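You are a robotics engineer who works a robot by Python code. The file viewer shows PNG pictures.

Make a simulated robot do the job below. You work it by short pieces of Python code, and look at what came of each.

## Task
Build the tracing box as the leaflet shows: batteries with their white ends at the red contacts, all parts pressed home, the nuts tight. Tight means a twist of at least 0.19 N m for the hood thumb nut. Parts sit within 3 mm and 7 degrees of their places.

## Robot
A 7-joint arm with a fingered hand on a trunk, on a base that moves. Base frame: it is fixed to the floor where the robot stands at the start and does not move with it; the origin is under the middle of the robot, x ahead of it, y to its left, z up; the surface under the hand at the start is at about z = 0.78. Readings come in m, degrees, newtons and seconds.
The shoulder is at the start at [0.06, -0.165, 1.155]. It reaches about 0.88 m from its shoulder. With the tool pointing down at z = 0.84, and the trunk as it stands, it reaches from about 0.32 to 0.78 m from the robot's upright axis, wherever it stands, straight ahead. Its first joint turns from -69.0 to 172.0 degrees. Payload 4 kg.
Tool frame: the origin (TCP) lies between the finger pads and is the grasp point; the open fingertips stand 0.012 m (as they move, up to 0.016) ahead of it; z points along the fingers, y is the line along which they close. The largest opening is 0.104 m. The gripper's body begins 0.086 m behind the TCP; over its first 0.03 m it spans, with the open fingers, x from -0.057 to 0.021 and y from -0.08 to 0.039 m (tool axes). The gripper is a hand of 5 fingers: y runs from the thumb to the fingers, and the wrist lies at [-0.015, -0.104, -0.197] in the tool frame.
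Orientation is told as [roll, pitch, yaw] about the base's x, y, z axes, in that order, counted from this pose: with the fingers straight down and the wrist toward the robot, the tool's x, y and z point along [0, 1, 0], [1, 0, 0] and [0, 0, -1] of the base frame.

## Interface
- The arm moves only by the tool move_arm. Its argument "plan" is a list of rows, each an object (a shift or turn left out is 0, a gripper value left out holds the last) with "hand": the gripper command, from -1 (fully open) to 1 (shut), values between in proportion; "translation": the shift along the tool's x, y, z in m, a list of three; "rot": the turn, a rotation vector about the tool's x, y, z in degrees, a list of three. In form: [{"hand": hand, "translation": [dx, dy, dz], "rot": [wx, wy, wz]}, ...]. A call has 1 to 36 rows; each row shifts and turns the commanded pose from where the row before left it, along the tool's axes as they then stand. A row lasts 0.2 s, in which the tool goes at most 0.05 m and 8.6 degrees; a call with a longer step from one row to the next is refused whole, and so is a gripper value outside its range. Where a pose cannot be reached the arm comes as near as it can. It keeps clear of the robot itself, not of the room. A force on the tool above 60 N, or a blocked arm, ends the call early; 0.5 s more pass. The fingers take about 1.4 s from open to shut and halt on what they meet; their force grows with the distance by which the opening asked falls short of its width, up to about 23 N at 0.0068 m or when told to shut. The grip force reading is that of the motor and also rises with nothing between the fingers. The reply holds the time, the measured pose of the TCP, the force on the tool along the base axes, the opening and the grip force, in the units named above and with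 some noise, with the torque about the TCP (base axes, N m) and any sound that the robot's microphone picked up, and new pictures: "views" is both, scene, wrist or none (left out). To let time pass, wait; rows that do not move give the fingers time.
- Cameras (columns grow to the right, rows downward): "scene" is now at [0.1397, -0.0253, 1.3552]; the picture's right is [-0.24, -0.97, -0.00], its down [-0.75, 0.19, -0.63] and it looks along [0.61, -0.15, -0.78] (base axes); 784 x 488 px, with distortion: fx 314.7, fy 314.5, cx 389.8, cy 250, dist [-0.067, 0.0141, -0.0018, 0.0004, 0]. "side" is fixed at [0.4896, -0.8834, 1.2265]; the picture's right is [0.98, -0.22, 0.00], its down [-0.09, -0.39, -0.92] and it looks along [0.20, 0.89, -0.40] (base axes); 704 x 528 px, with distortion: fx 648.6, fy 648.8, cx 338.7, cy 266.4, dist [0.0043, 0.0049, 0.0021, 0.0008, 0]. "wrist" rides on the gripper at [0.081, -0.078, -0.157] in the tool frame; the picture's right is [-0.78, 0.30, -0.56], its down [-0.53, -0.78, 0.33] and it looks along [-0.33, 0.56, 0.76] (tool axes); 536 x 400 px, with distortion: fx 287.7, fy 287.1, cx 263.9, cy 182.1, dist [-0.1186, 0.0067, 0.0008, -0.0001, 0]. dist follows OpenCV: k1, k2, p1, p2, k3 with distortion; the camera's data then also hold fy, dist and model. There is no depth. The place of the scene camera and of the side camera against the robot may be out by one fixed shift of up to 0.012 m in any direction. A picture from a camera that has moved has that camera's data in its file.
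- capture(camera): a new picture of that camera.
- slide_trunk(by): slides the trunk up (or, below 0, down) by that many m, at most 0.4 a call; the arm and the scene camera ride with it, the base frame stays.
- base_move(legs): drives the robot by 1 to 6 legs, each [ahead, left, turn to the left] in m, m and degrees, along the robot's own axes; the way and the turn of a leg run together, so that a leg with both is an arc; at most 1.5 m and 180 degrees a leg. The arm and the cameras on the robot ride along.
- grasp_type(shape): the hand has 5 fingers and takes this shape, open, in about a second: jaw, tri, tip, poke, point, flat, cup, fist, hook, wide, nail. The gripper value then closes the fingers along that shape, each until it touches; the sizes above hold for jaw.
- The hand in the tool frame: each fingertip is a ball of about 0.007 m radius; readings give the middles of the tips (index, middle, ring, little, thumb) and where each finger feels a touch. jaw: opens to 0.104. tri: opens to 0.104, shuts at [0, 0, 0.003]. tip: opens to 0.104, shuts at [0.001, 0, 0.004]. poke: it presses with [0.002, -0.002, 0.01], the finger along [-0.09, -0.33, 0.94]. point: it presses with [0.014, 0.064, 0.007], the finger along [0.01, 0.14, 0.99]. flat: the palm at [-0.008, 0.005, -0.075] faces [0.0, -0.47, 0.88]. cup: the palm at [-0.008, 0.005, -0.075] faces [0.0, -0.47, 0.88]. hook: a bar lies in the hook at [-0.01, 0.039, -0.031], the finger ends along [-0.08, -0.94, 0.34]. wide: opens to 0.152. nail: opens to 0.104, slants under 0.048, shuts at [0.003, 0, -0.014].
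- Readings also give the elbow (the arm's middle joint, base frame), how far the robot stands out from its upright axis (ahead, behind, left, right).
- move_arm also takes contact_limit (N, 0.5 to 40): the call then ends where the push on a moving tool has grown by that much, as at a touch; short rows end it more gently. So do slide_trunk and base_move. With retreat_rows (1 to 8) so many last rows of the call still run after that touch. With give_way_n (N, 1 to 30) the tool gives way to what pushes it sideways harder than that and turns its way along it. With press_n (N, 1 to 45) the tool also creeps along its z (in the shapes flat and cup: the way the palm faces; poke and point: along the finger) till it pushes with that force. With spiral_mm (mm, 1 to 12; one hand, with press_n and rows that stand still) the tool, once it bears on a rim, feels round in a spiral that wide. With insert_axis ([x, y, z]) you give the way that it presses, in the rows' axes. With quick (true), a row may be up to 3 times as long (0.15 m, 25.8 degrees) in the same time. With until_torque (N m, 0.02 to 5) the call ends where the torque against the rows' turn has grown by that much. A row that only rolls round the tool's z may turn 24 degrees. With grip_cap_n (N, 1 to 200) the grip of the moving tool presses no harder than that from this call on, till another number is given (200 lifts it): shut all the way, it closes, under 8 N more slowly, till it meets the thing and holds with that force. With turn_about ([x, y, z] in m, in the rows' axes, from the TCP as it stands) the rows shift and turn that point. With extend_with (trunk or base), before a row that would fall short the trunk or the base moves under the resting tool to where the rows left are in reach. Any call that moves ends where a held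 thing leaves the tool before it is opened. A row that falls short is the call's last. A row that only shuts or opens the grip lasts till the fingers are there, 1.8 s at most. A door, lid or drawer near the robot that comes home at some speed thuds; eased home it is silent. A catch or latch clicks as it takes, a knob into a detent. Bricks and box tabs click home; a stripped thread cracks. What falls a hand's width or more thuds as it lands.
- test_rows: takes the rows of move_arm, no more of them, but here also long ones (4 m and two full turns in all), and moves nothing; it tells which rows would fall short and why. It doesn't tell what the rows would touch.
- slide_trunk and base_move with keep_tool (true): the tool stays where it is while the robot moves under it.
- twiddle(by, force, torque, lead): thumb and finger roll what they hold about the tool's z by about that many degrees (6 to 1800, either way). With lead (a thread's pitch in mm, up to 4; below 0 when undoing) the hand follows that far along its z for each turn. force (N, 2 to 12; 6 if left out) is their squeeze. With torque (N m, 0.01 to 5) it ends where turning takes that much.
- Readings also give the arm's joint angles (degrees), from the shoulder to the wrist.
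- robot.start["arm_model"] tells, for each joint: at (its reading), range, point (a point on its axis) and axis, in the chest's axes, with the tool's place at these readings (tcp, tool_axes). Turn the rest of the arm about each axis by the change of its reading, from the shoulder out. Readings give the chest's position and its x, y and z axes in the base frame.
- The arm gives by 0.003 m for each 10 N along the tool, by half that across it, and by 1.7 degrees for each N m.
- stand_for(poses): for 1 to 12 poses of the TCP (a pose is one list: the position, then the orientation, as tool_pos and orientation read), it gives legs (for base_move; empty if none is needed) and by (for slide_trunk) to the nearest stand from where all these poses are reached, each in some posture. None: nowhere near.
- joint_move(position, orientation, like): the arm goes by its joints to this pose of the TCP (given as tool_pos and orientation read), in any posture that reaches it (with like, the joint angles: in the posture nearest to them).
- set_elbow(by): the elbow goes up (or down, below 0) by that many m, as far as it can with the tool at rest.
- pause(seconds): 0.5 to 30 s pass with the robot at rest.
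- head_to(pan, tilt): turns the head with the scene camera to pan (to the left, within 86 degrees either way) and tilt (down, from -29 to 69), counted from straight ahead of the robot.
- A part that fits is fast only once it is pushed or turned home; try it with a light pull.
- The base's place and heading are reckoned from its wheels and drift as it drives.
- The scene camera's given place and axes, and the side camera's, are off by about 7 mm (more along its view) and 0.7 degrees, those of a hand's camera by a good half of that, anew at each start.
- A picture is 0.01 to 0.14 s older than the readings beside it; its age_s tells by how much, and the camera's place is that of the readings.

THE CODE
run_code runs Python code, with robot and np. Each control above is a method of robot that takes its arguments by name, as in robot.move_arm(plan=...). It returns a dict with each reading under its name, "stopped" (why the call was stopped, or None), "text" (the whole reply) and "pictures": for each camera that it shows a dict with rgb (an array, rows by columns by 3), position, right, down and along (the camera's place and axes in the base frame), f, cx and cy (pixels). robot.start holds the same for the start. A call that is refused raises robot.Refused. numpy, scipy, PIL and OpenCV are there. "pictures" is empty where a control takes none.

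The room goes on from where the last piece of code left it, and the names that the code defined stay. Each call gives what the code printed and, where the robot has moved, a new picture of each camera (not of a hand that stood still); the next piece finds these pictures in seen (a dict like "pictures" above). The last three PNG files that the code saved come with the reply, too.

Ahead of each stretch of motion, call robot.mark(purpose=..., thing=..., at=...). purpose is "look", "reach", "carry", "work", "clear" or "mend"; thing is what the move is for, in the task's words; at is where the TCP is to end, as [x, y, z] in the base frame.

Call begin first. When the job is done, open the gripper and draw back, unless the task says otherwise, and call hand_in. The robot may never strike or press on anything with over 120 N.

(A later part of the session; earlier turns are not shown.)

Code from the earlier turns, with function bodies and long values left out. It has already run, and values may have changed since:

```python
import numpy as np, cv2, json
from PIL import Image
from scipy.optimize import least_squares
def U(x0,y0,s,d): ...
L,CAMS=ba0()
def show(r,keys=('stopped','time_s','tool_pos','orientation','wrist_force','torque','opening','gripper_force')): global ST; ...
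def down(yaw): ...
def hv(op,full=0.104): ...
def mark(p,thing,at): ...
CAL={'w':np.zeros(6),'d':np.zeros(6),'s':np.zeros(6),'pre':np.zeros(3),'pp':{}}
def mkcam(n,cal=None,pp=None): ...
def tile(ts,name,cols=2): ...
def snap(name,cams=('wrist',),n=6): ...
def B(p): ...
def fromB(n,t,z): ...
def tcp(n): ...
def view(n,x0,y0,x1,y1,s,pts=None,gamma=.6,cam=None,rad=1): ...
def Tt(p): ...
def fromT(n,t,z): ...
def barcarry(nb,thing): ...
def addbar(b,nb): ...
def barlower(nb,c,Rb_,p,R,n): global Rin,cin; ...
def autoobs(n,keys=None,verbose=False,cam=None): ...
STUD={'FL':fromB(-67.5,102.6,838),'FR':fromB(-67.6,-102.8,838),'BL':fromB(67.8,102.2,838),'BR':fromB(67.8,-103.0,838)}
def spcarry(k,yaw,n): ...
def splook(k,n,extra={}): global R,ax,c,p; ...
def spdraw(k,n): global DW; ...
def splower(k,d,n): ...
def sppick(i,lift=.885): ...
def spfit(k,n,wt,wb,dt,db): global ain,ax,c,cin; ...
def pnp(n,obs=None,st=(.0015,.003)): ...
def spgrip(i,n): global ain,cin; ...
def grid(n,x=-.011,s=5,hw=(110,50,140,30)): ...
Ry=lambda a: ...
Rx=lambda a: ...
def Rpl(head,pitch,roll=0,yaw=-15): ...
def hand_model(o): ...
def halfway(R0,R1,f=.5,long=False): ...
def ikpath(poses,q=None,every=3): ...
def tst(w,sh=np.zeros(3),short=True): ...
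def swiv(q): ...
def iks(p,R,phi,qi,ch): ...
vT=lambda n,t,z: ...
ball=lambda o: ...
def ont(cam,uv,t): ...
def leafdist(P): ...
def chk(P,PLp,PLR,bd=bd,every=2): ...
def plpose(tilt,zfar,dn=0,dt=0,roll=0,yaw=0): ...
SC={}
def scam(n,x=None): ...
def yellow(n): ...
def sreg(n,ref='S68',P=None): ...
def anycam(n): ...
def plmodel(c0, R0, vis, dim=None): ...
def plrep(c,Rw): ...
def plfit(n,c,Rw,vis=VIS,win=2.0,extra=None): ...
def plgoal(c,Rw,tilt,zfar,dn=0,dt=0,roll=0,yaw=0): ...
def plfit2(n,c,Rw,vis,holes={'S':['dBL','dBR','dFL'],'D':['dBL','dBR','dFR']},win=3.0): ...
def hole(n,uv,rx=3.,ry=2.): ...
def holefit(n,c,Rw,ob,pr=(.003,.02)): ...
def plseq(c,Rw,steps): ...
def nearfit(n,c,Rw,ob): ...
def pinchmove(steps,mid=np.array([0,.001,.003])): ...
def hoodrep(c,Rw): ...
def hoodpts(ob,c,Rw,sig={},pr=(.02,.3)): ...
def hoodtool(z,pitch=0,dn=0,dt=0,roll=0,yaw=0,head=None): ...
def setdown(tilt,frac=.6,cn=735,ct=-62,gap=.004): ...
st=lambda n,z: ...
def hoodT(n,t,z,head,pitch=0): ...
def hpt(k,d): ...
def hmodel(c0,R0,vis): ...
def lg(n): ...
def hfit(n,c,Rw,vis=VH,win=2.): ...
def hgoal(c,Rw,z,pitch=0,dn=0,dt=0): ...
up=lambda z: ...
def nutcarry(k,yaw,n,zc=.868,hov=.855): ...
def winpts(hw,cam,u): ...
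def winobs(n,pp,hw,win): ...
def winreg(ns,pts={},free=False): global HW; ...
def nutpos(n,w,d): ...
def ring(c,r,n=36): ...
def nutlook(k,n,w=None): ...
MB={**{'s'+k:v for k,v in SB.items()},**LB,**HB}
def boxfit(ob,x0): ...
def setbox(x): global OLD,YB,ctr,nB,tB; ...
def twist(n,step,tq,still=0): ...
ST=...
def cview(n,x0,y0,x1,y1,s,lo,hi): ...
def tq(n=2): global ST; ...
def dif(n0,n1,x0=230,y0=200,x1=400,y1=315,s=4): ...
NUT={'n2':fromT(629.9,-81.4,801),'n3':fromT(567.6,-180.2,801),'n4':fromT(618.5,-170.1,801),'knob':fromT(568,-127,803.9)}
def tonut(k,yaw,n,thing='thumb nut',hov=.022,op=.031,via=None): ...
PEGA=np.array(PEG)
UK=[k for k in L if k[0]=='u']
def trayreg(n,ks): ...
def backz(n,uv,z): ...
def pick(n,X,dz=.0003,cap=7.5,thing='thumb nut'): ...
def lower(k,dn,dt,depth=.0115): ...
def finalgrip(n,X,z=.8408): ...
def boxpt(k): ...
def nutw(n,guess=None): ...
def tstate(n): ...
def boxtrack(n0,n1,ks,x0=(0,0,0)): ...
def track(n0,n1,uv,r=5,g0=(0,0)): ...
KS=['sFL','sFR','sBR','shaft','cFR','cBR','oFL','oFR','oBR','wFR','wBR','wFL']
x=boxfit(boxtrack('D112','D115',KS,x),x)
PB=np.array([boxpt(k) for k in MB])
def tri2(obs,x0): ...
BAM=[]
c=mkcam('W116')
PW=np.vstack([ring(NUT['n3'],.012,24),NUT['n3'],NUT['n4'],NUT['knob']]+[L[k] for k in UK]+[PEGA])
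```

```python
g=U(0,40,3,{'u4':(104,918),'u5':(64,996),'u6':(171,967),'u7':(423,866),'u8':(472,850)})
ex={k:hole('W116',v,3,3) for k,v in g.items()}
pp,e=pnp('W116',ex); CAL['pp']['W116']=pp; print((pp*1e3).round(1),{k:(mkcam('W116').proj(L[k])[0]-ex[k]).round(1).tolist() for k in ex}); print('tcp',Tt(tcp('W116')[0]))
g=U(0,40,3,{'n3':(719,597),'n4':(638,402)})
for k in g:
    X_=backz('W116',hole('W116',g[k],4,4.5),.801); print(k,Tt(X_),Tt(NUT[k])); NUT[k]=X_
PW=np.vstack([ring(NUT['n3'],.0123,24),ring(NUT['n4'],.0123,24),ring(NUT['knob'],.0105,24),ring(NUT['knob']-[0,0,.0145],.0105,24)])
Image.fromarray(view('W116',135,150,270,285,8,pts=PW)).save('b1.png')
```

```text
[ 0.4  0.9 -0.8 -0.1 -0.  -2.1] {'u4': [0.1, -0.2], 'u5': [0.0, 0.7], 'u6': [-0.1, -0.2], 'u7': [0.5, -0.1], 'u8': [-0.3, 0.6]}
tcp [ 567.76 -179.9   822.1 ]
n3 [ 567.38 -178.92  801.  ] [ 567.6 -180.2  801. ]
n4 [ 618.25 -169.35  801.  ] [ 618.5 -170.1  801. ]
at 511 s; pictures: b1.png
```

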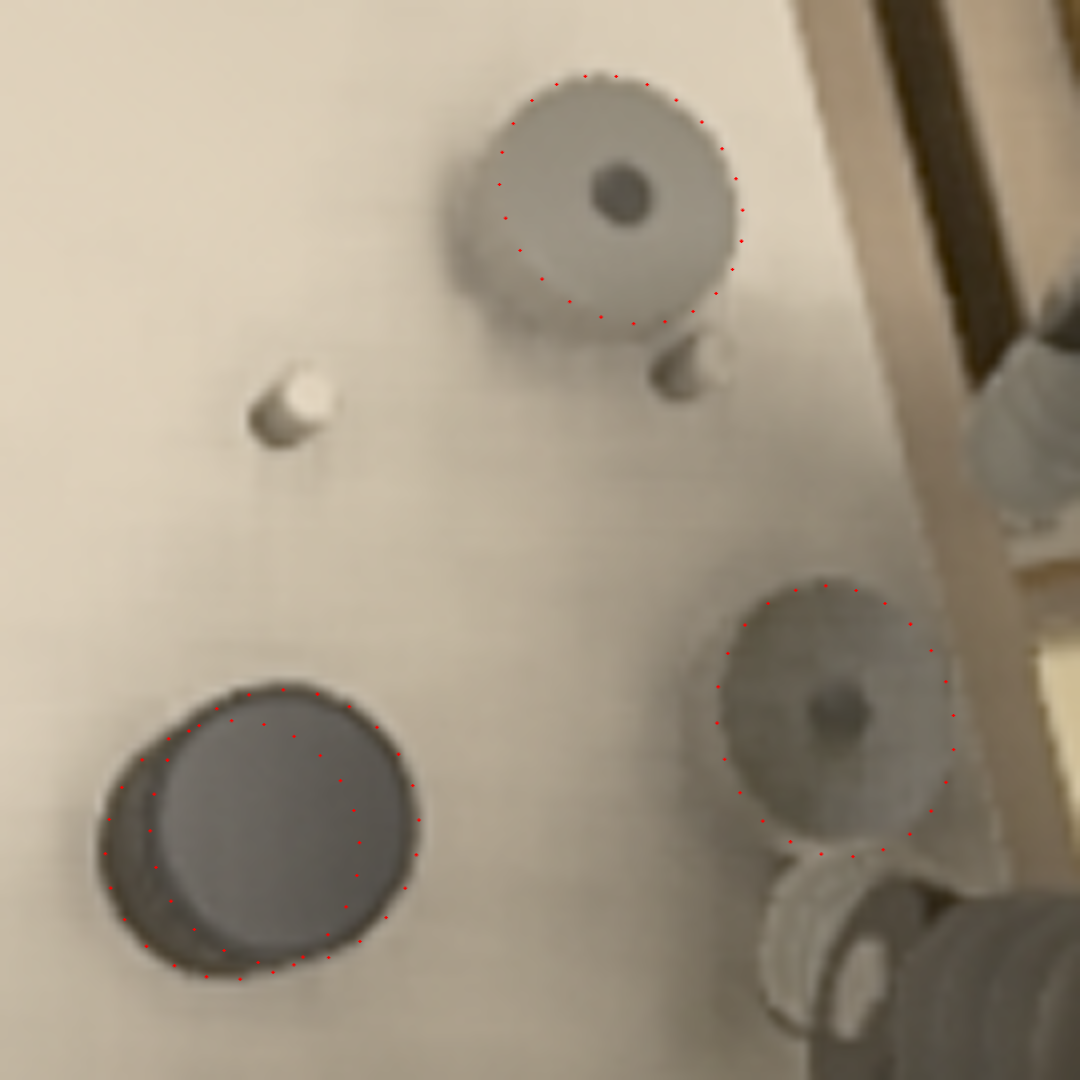

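```python
NUT['n3']=backz('W116',U(135,150,8,{'a':(838,712)})['a'],.801); print(Tt(NUT['n3']))
if pick('W116',NUT['n3']) and 0.018<ST['opening']<0.026:
    nutcarry('FL',44,'117')
    u,v=nutlook('FL','117')
```

```text
[ 567.99 -179.02  801.  ]
stopped=None | time_s=512.6 | tool_pos=[0.4663, -0.3718, 0.803] | orientation=[-0.2, 0.1, -59.6] | wrist_force=[-0.9, 0.6, 0.6] | torque=[-0.02, -0.02, 0.04] | opening=0.0329 | gripper_force=0.0
    joints allow a turn about the tool's z of : [270.0, -60.0]
    B [  53.43 -524.74  803.  ] tips [0.0004, 0.0239, 0.004] [0.0009, -0.0255, 0.0033]
stopped=None | time_s=513.9 | tool_pos=[0.4663, -0.3719, 0.803] | orientation=[-0.2, 0.1, -59.6] | wrist_force=[0.5, 0.4, -0.1] | torque=[-0.01, -0.03, 0.0] | opening=0.0227 | gripper_force=7.2
    mean force : [0.13, 0.15, 0.21]
    touch : [[0.0, 0.0125, 0.0029], None, None, None, [0.0006, -0.0104, 0.0029]]
    joints allow a turn about the tool's z of : [270.0, -60.0]
   tips [0.0, 0.0182, 0.0027] [-0.0004, -0.0176, 0.0031]
stopped=None | time_s=518.9 | tool_pos=[0.6718, 0.2343, 0.8573] | orientation=[0.2, -0.3, 43.9] | wrist_force=[-0.5, 0.5, -0.3] | torque=[0.01, -0.01, 0.03] | opening=0.0236 | gripper_force=7.5
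    touch : [[-0.0012, 0.0131, 0.0031], None, None, None, [-0.0007, -0.0112, 0.0018]]
    joints allow a turn about the tool's z of : [100.0, -20.0]
    B [-69.32 103.37 857.3 ] q [87.9, 5.2, -106.8, 80.8, -117.0, 43.4, -133.0] elbow [0.5117, -0.1396, 1.1492]
[0.0, 0.0182, 0.0027] [0.0001, -0.0174, 0.0019]
W117 n [13 12  7  0] res [-0.06, -0.04, -0.0, None] pp [-0.1 -1.4 -1.1  0.1  1.4  2. ] []
tcp [-68.71 102.16 856.22]
at 519 s; pictures: scene, wrist, side, b1.png
```

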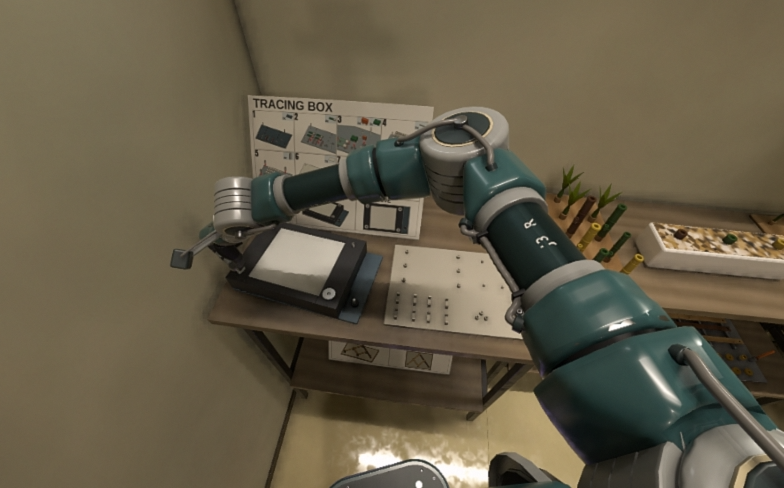

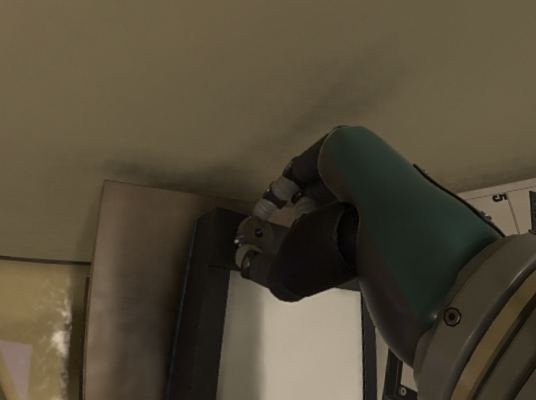

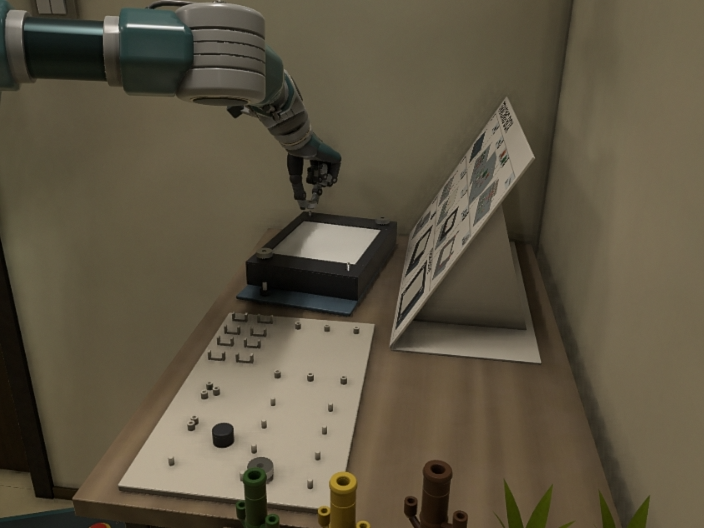

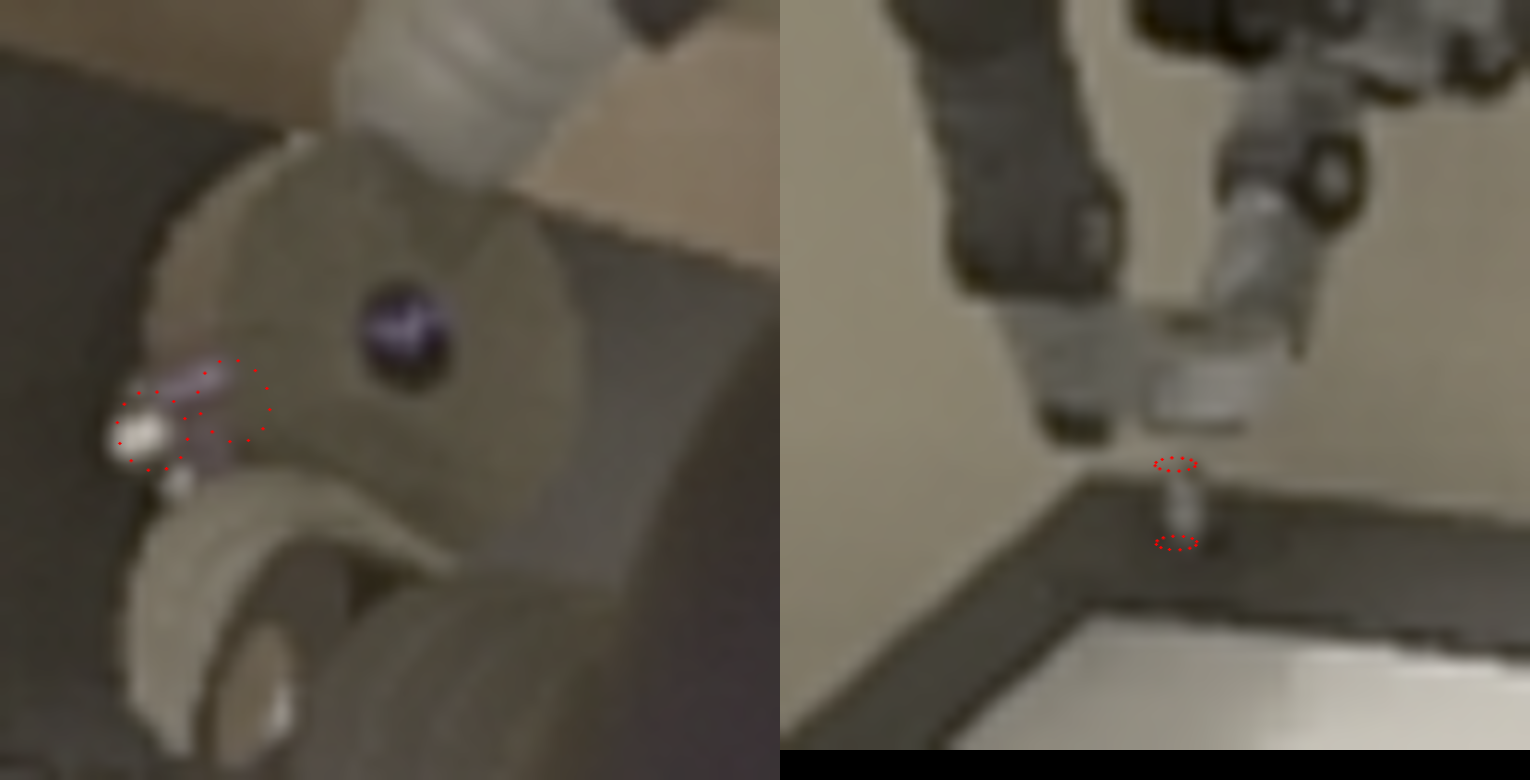

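```python
w=U(225,205,12,{'a':(405,335)})['a']; d=U(u-25,v-30,15,{'a':(1188-780,322)})['a']
X=nutpos('117',w,d)
# same with the side camera's local bias taken out (stud seen 9 tile px to the right of its prediction, of which 0.5 mm is the stud's own offset)
X2=nutpos('117',w,d-[.35,0])
PW=np.vstack([ring(X2,.0123,24),ring(X2-[0,0,.008],.0123,24),ring(X2-[0,0,.012],.006,16)])
tile([view('W117',225,205,290,270,12,pts=PW),view('D117',u-15,v-20,u+15,v+10,25,pts=PW,gamma=1)],'b1.png')
```

```text
nut top [-66.28 103.41 855.14] in tool [-1.99  1.87  1.08] res [ 0.4 -0.1 -1.   0.9  1.1] tcp [-68.71 102.16 856.22] [ 0.3 -0.2 44. ]
nut top [-66.66 103.2  855.68] in tool [-1.68  1.57  0.54] res [ 0.2 -0.1 -0.4  0.3  0.5] tcp [-68.71 102.16 856.22] [ 0.3 -0.2 44. ]
at 519 s; pictures: b1.png
```

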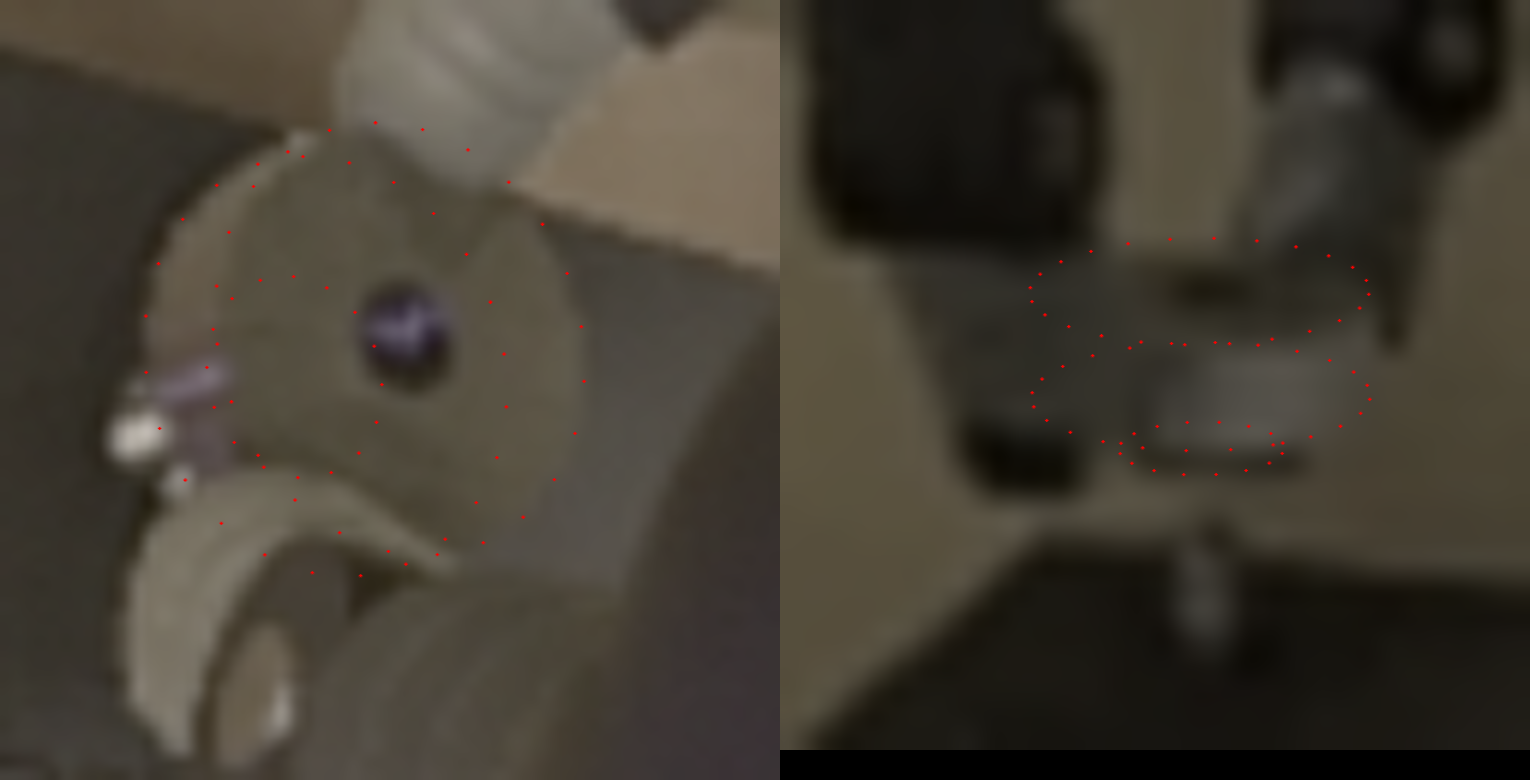

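```python
lower('FL',-.6,0,.0113)
u,v=nutlook('FL','118')
```

```text
stopped=None | time_s=520.9 | tool_pos=[0.6717, 0.2338, 0.8448] | orientation=[0.2, -0.4, 43.9] | wrist_force=[-0.1, 1.3, -0.5] | torque=[0.0, 0.0, 0.0] | opening=0.0237 | gripper_force=7.2
    touch : [[-0.0014, 0.0128, 0.0031], None, None, None, [-0.001, -0.0114, 0.0023]]
    joints allow a turn about the tool's z of : [100.0, -20.0]
    B [-69.16 102.88 844.8 ] tips [0.0, 0.0182, 0.0027] [0.0001, -0.0174, 0.0019]
W118 n [10 11  3  0] res [0.01, -0.02, -0.02, None] pp [ 0.1 -0.6 -0.4  0.4  0.6  0.1] []
tcp [-68.8  102.43 844.44]
at 521 s; pictures: scene, wrist, side, b1.png
```

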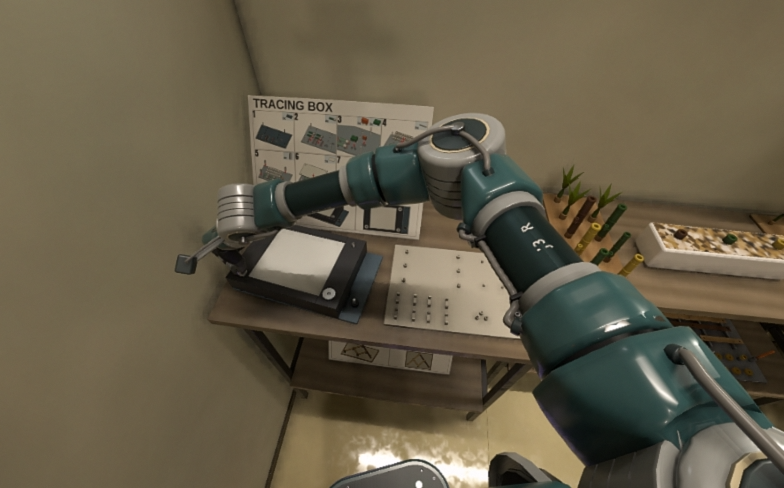

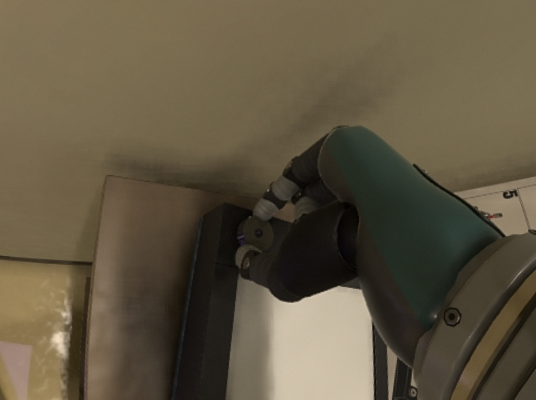

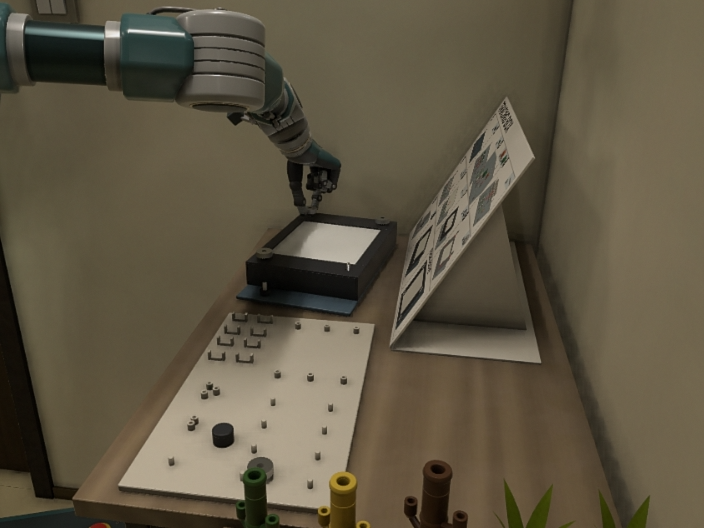

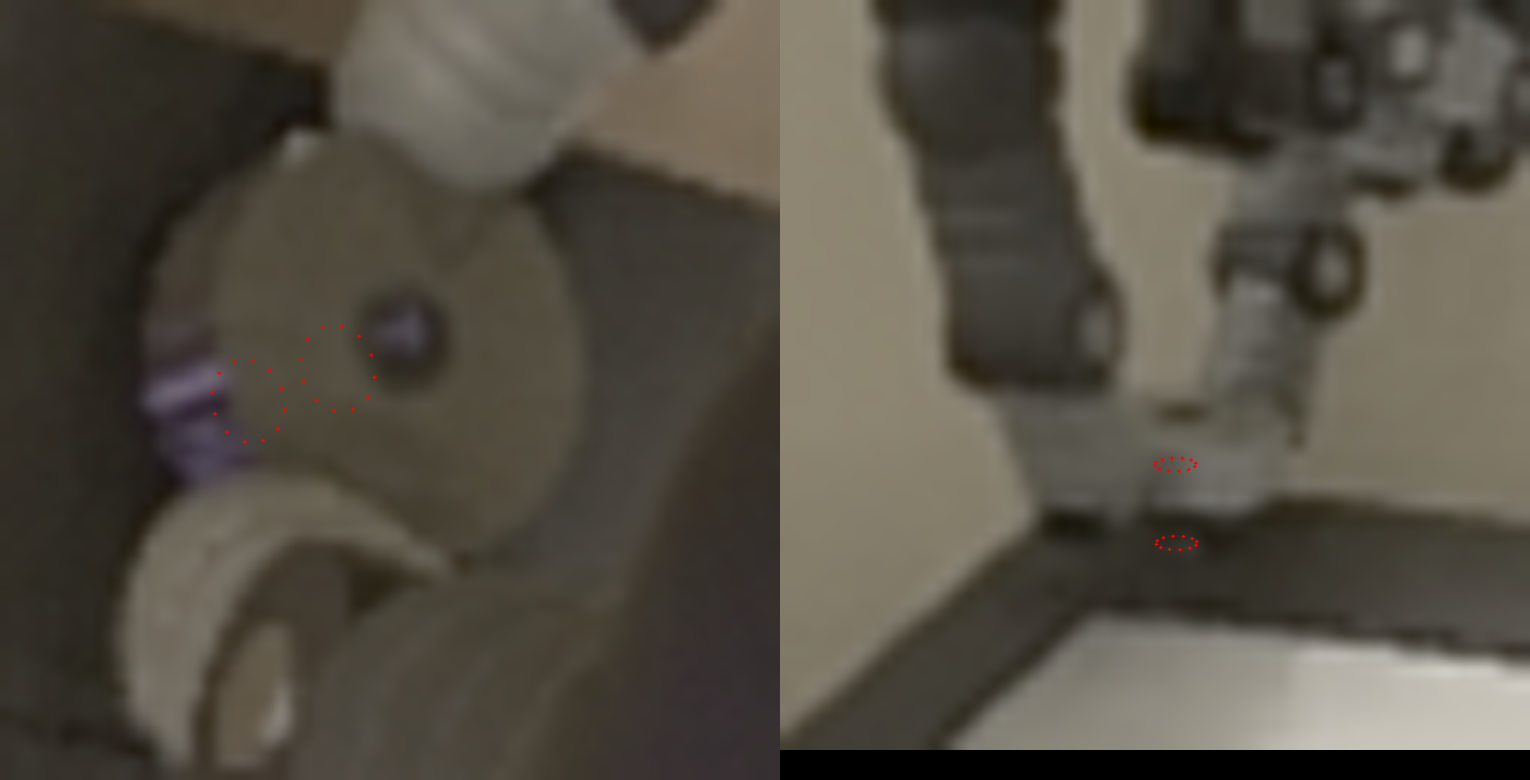

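```python
mark('work','thumb nut',np.r_[STUD['FL'][:2],.8415])
r=show(robot.move_arm(plan=[{'hand':hv(.029)},{'translation':[-.0019,.001,.001]}]))
nutw('119'); p,R=tcp('W119')
Image.fromarray(view('W119',225,205,290,270,12,pts=ring(np.r_[p[:2],.844],.0123,24))).save('b1.png')
```

```text
stopped=None | time_s=522.2 | tool_pos=[0.6743, 0.2321, 0.8431] | orientation=[0.2, -0.3, 43.9] | wrist_force=[0.6, -0.9, -0.4] | torque=[-0.01, 0.01, 0.0] | opening=0.0294 | gripper_force=0.1
    joints allow a turn about the tool's z of : [100.0, -10.0]
W119 n [10 11  3  0] res [0.01, 0.01, -0.14, None] pp [-0.1 -0.2 -0.6  0.5  1.  -1.4] []
tcp [-66.07 102.43 842.52]
at 522 s; pictures: scene, wrist, side, b1.png
```

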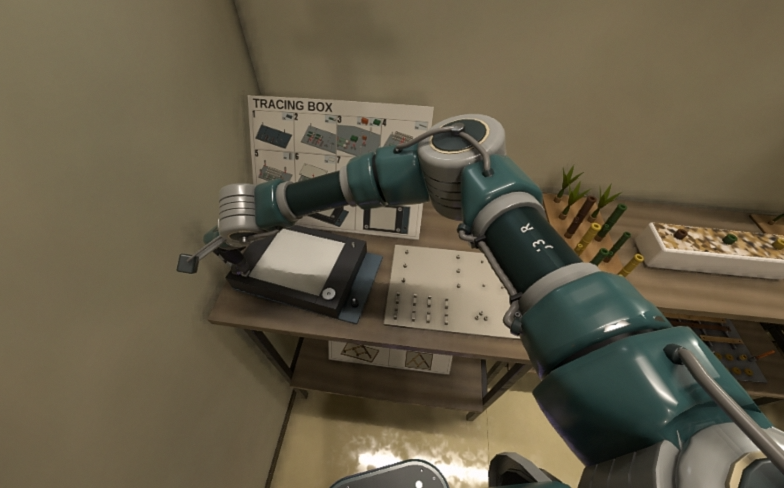

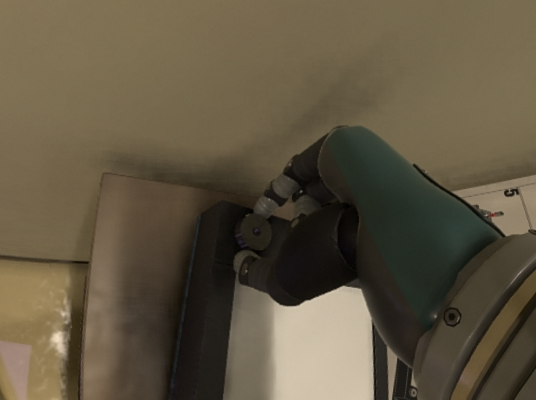

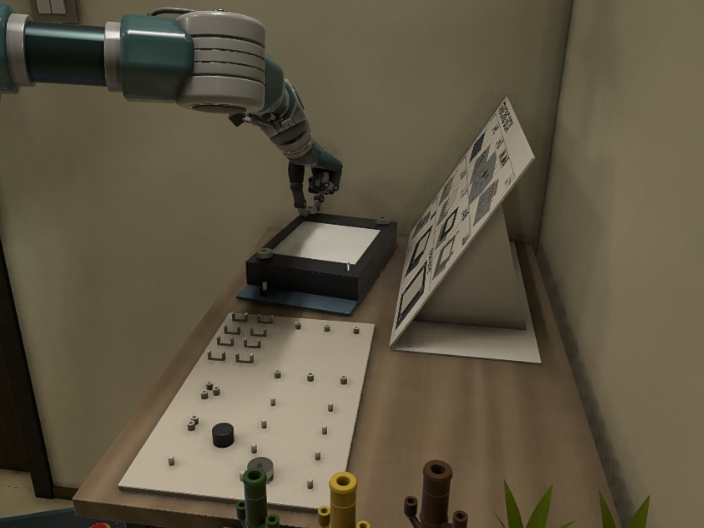

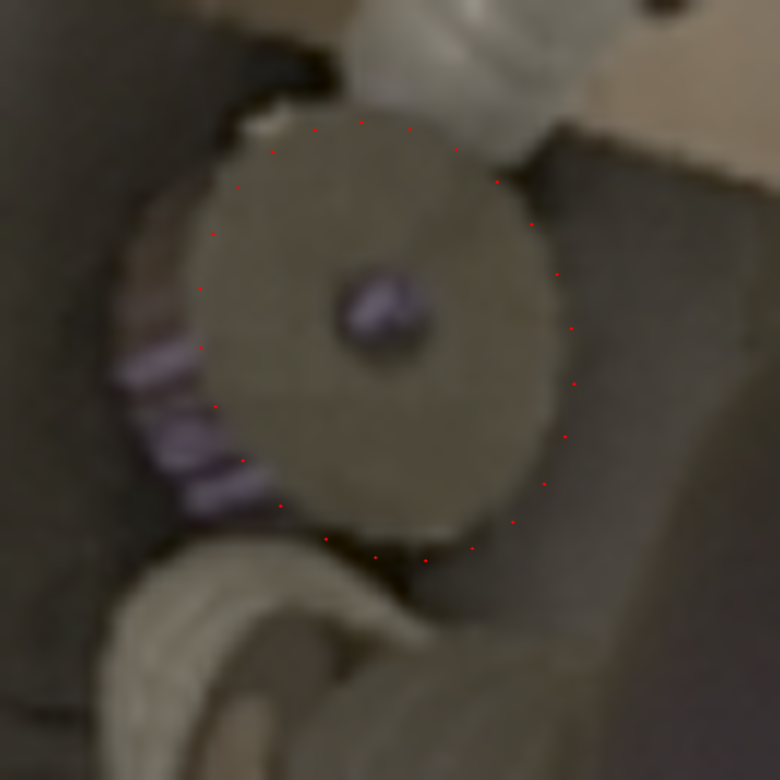

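```python
r=show(robot.twiddle(by=1080,force=7,lead=.55)); print(r['fingertips'][0],r['fingertips'][4])
u,v=nutlook('FL','120')
```

```text
stopped=None | time_s=573.8 | tool_pos=[0.6742, 0.2318, 0.8406] | orientation=[0.2, -0.3, 43.9] | wrist_force=[0.1, -0.4, 0.1] | torque=[-0.03, 0.02, -0.02] | opening=0.0304 | gripper_force=0.1
    mean force : [0.3, 0.17, -0.04]
    fingers rolled : 1078.0
    strokes : 25
[0.008, 0.0199, 0.0047] [-0.007, -0.02, 0.0022]
W120 n [ 9 10  3  0] res [-0.01, -0.03, 0.04, None] pp [ 0.4 -0.3  0.3  0.1 -0.2 -0.3] []
tcp [-65.52 102.27 840.91]
at 574 s; pictures: scene, wrist, side, b1.png
```

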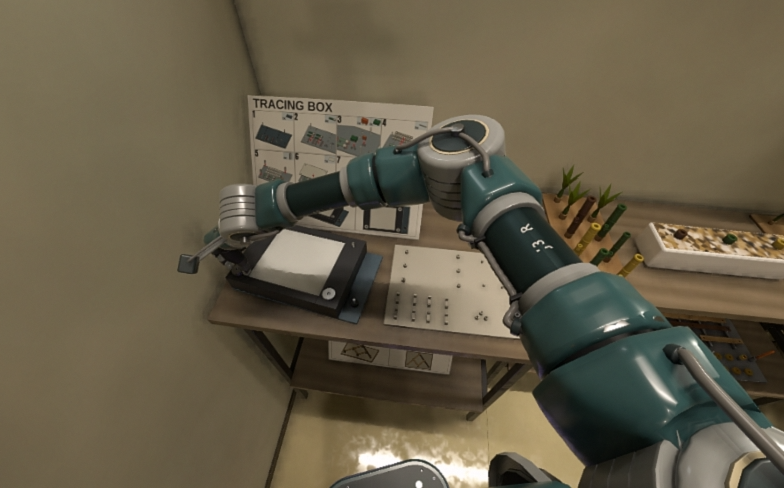

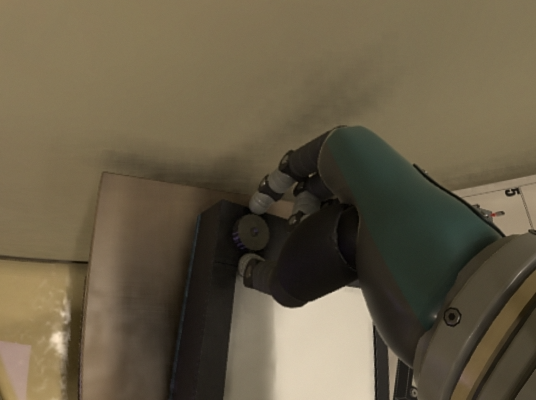

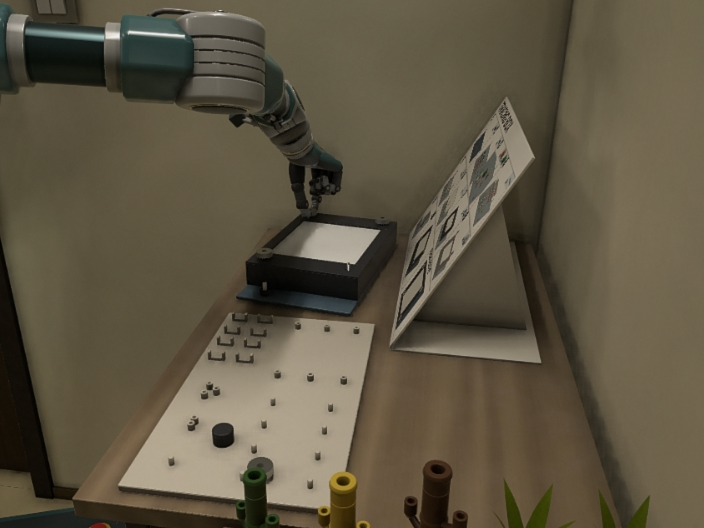

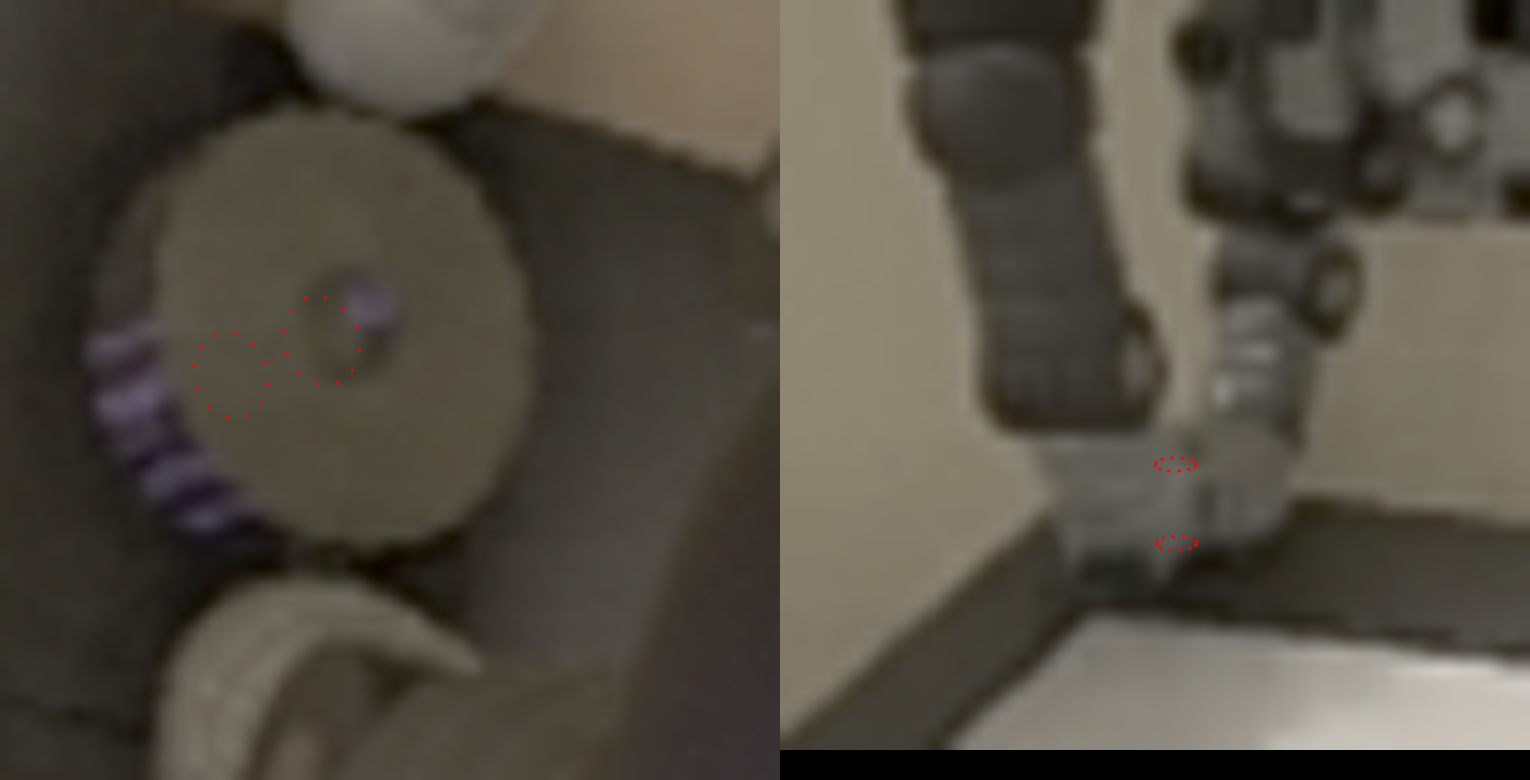

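```python
r=show(robot.twiddle(by=84,force=7,lead=.1)); print(r['fingertips'][0],r['fingertips'][4])
u,v=nutlook('FL','121')
```

```text
stopped=None | time_s=586.9 | tool_pos=[0.6743, 0.2316, 0.8406] | orientation=[0.3, -0.1, 43.9] | wrist_force=[0.1, 0.4, 0.0] | torque=[0.02, 0.04, 0.03] | opening=0.0269 | gripper_force=0.0
    mean force : [0.09, -0.24, 0.22]
    fingers rolled : 84.0
    strokes : 5
[0.008, 0.0199, 0.0047] [-0.0077, -0.0194, 0.0034]
W121 n [ 9 11  4  0] res [0.05, -0.03, 0.06, None] pp [ 0.2 -0.4  0.5  0.4 -1.4 -0. ] []
tcp [-65.47 102.03 841.12]
at 587 s; pictures: scene, wrist, side, b1.png
```

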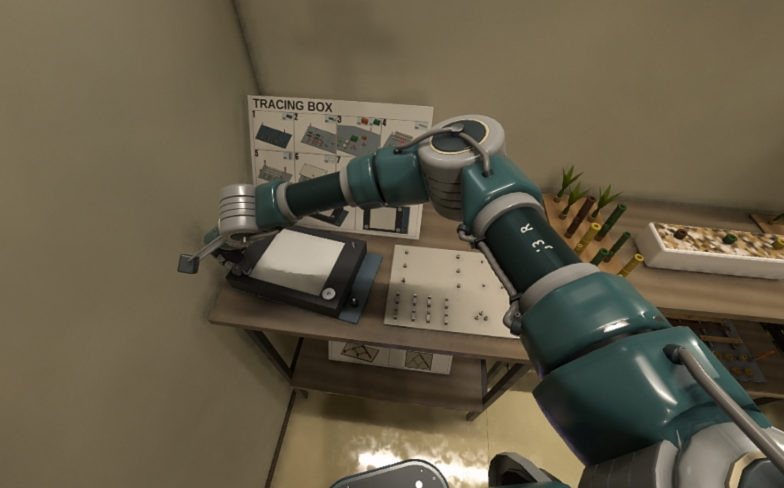

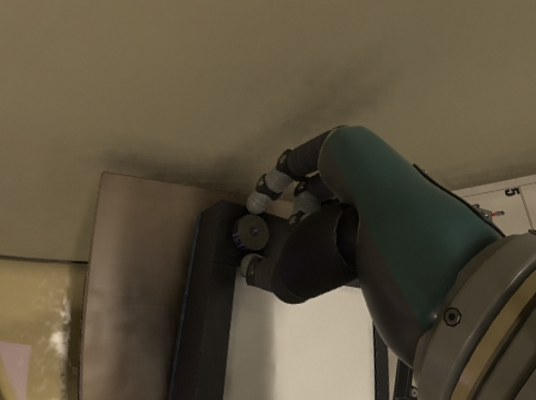

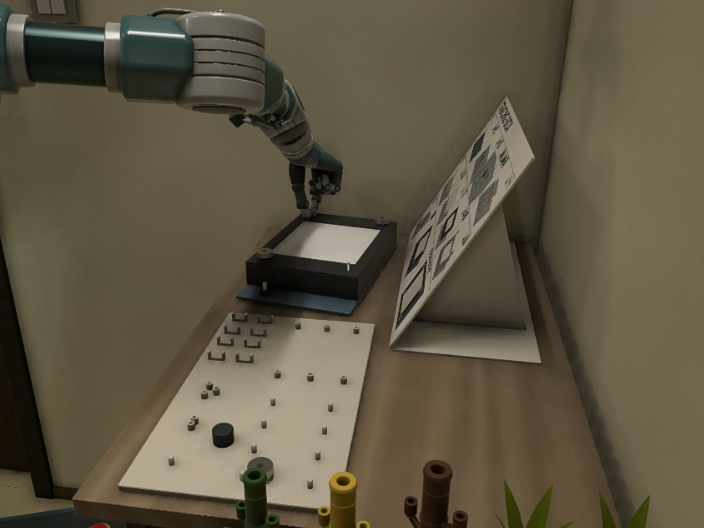

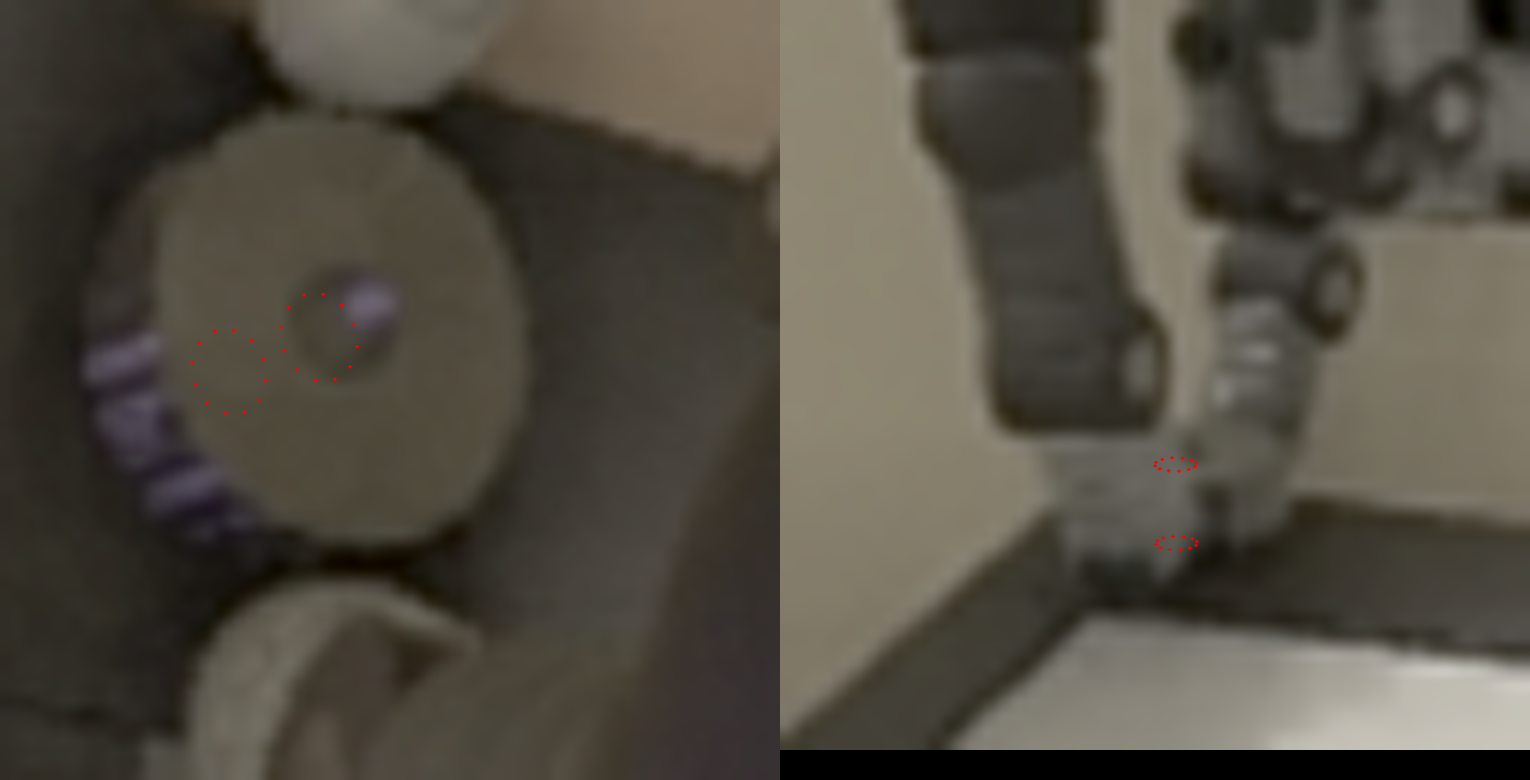

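```python
r=show(robot.twiddle(by=95,force=7,lead=.1)); print(r['fingertips'][0],r['fingertips'][4])
u,v=nutlook('FL','122')
```

```text
stopped=None | time_s=604.1 | tool_pos=[0.6749, 0.2318, 0.8413] | orientation=[0.1, 0.1, 13.5] | wrist_force=[0.2, 0.2, 0.8] | torque=[0.02, -0.01, -0.02] | opening=0.0289 | gripper_force=0.0
    mean force : [0.15, -0.58, 0.04]
    fingers rolled : 95.0
    strokes : 3
[0.0012, 0.0215, 0.0042] [-0.0011, -0.0238, 0.0035]
W122 n [ 0 11  0  4] res [None, 0.07, None, -0.02] pp [-0.5  0.8 -1.1  0.8 -0.1 -0.2] []
tcp [-66.19 103.16 840.25]
at 604 s; pictures: scene, wrist, side, b1.png
```

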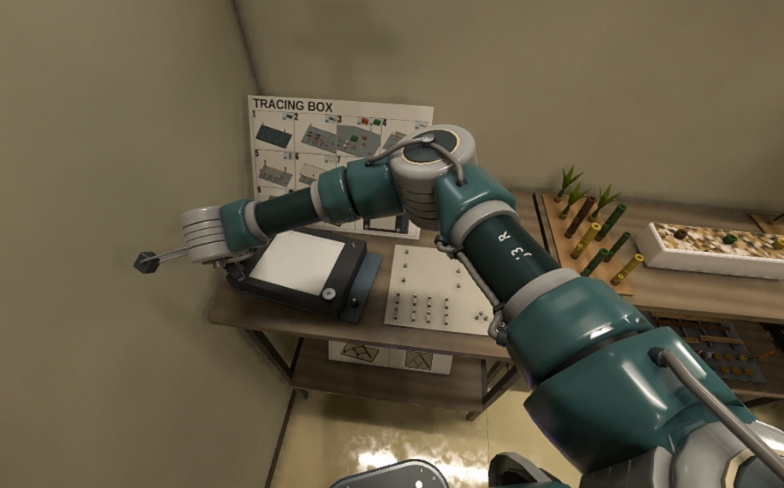

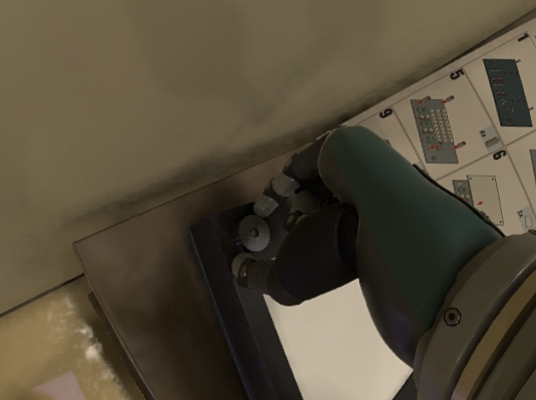

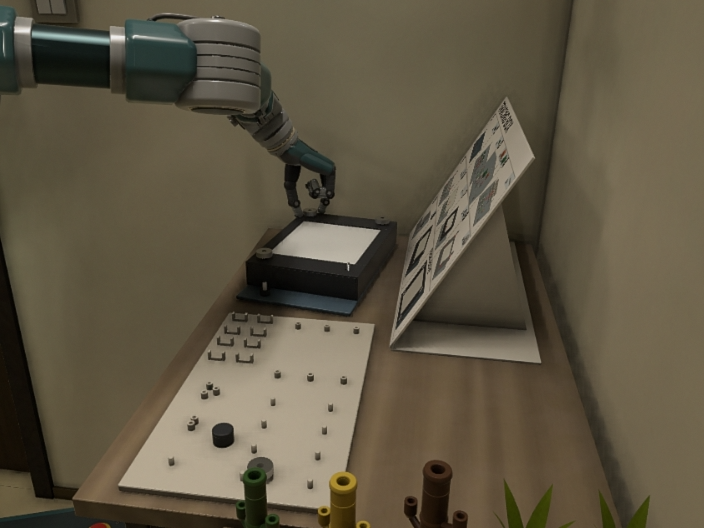

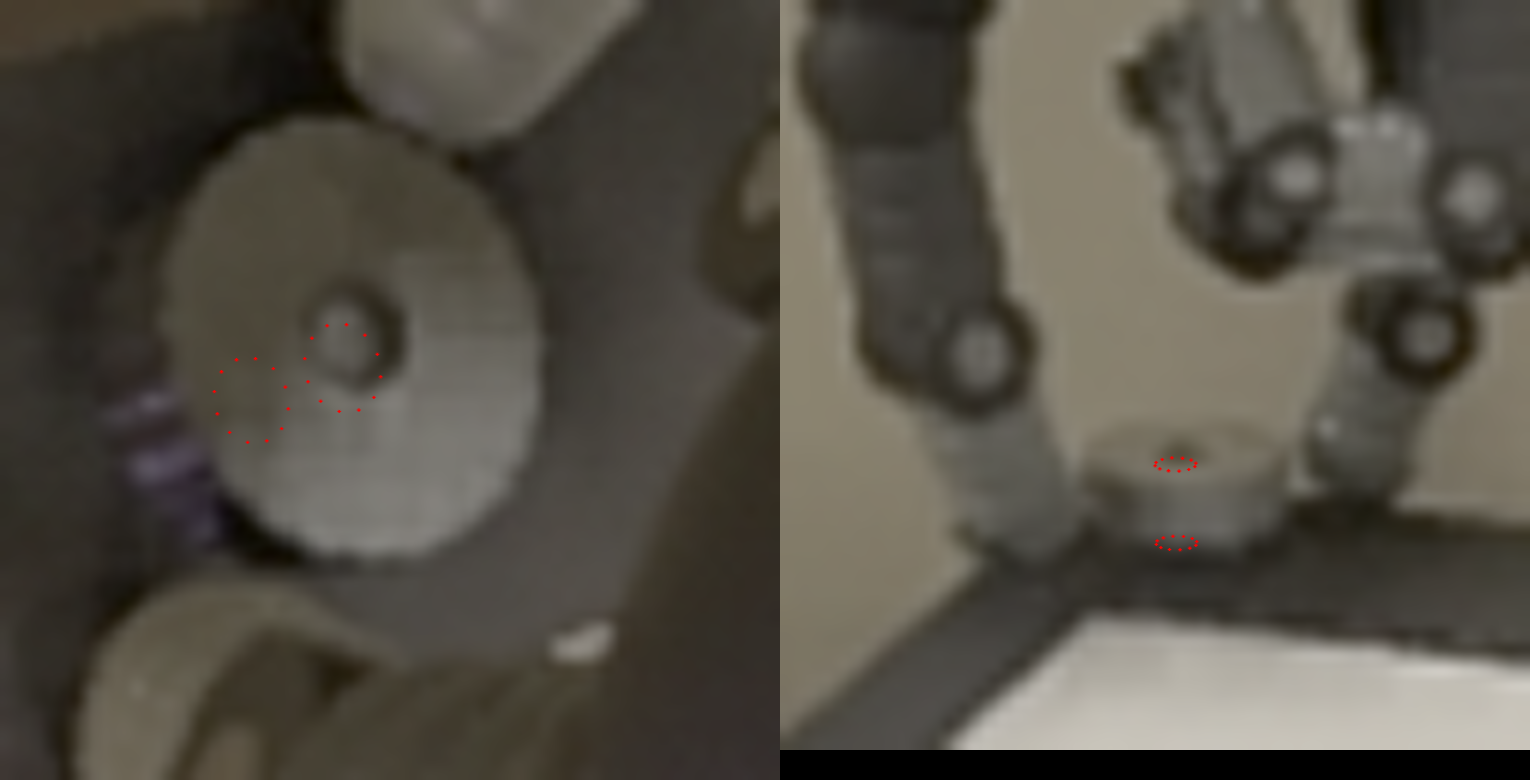

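```python
print(B(backz('W122',U(225,205,12,{'a':(352,337)})['a'],.840)))
tonut('n4',-56,'123')
c=mkcam('W123')
PW=np.vstack([ring(NUT['n4'],.012,24),NUT['n4'],NUT['knob']]+[L[k] for k in UK]+[PEGA])
print({k:c.proj(L[k])[0].round(1).tolist() for k in UK})
Image.fromarray(view('W123',0,80,340,400,3,pts=PW)).save('b1.png')
```

```text
[-67.53 104.01 840.  ]
stopped=None | time_s=609.7 | tool_pos=[0.5154, -0.3804, 0.8241] | orientation=[0.1, 0.1, -55.9] | wrist_force=[1.3, 1.1, 0.0] | torque=[-0.01, -0.02, -0.02] | opening=0.0289 | gripper_force=0.0
    joints allow a turn about the tool's z of : [280.0, -60.0]
    B [ 100.32 -507.81  824.1 ] q [85.8, 87.1, -113.2, 123.0, -144.4, 75.1, -72.1] elbow [0.2078, -0.4694, 1.1507]
{'u1': [-41.5, 163.9], 'u2': [-46.7, 235.8], 'u3': [-43.1, 313.6], 'u4': [62.6, 422.9], 'u5': [51.9, 444.7], 'u6': [84.2, 438.0], 'u7': [165.6, 403.1], 'u8': [180.7, 397.9]}
at 610 s; pictures: scene, wrist, side, b1.png
```

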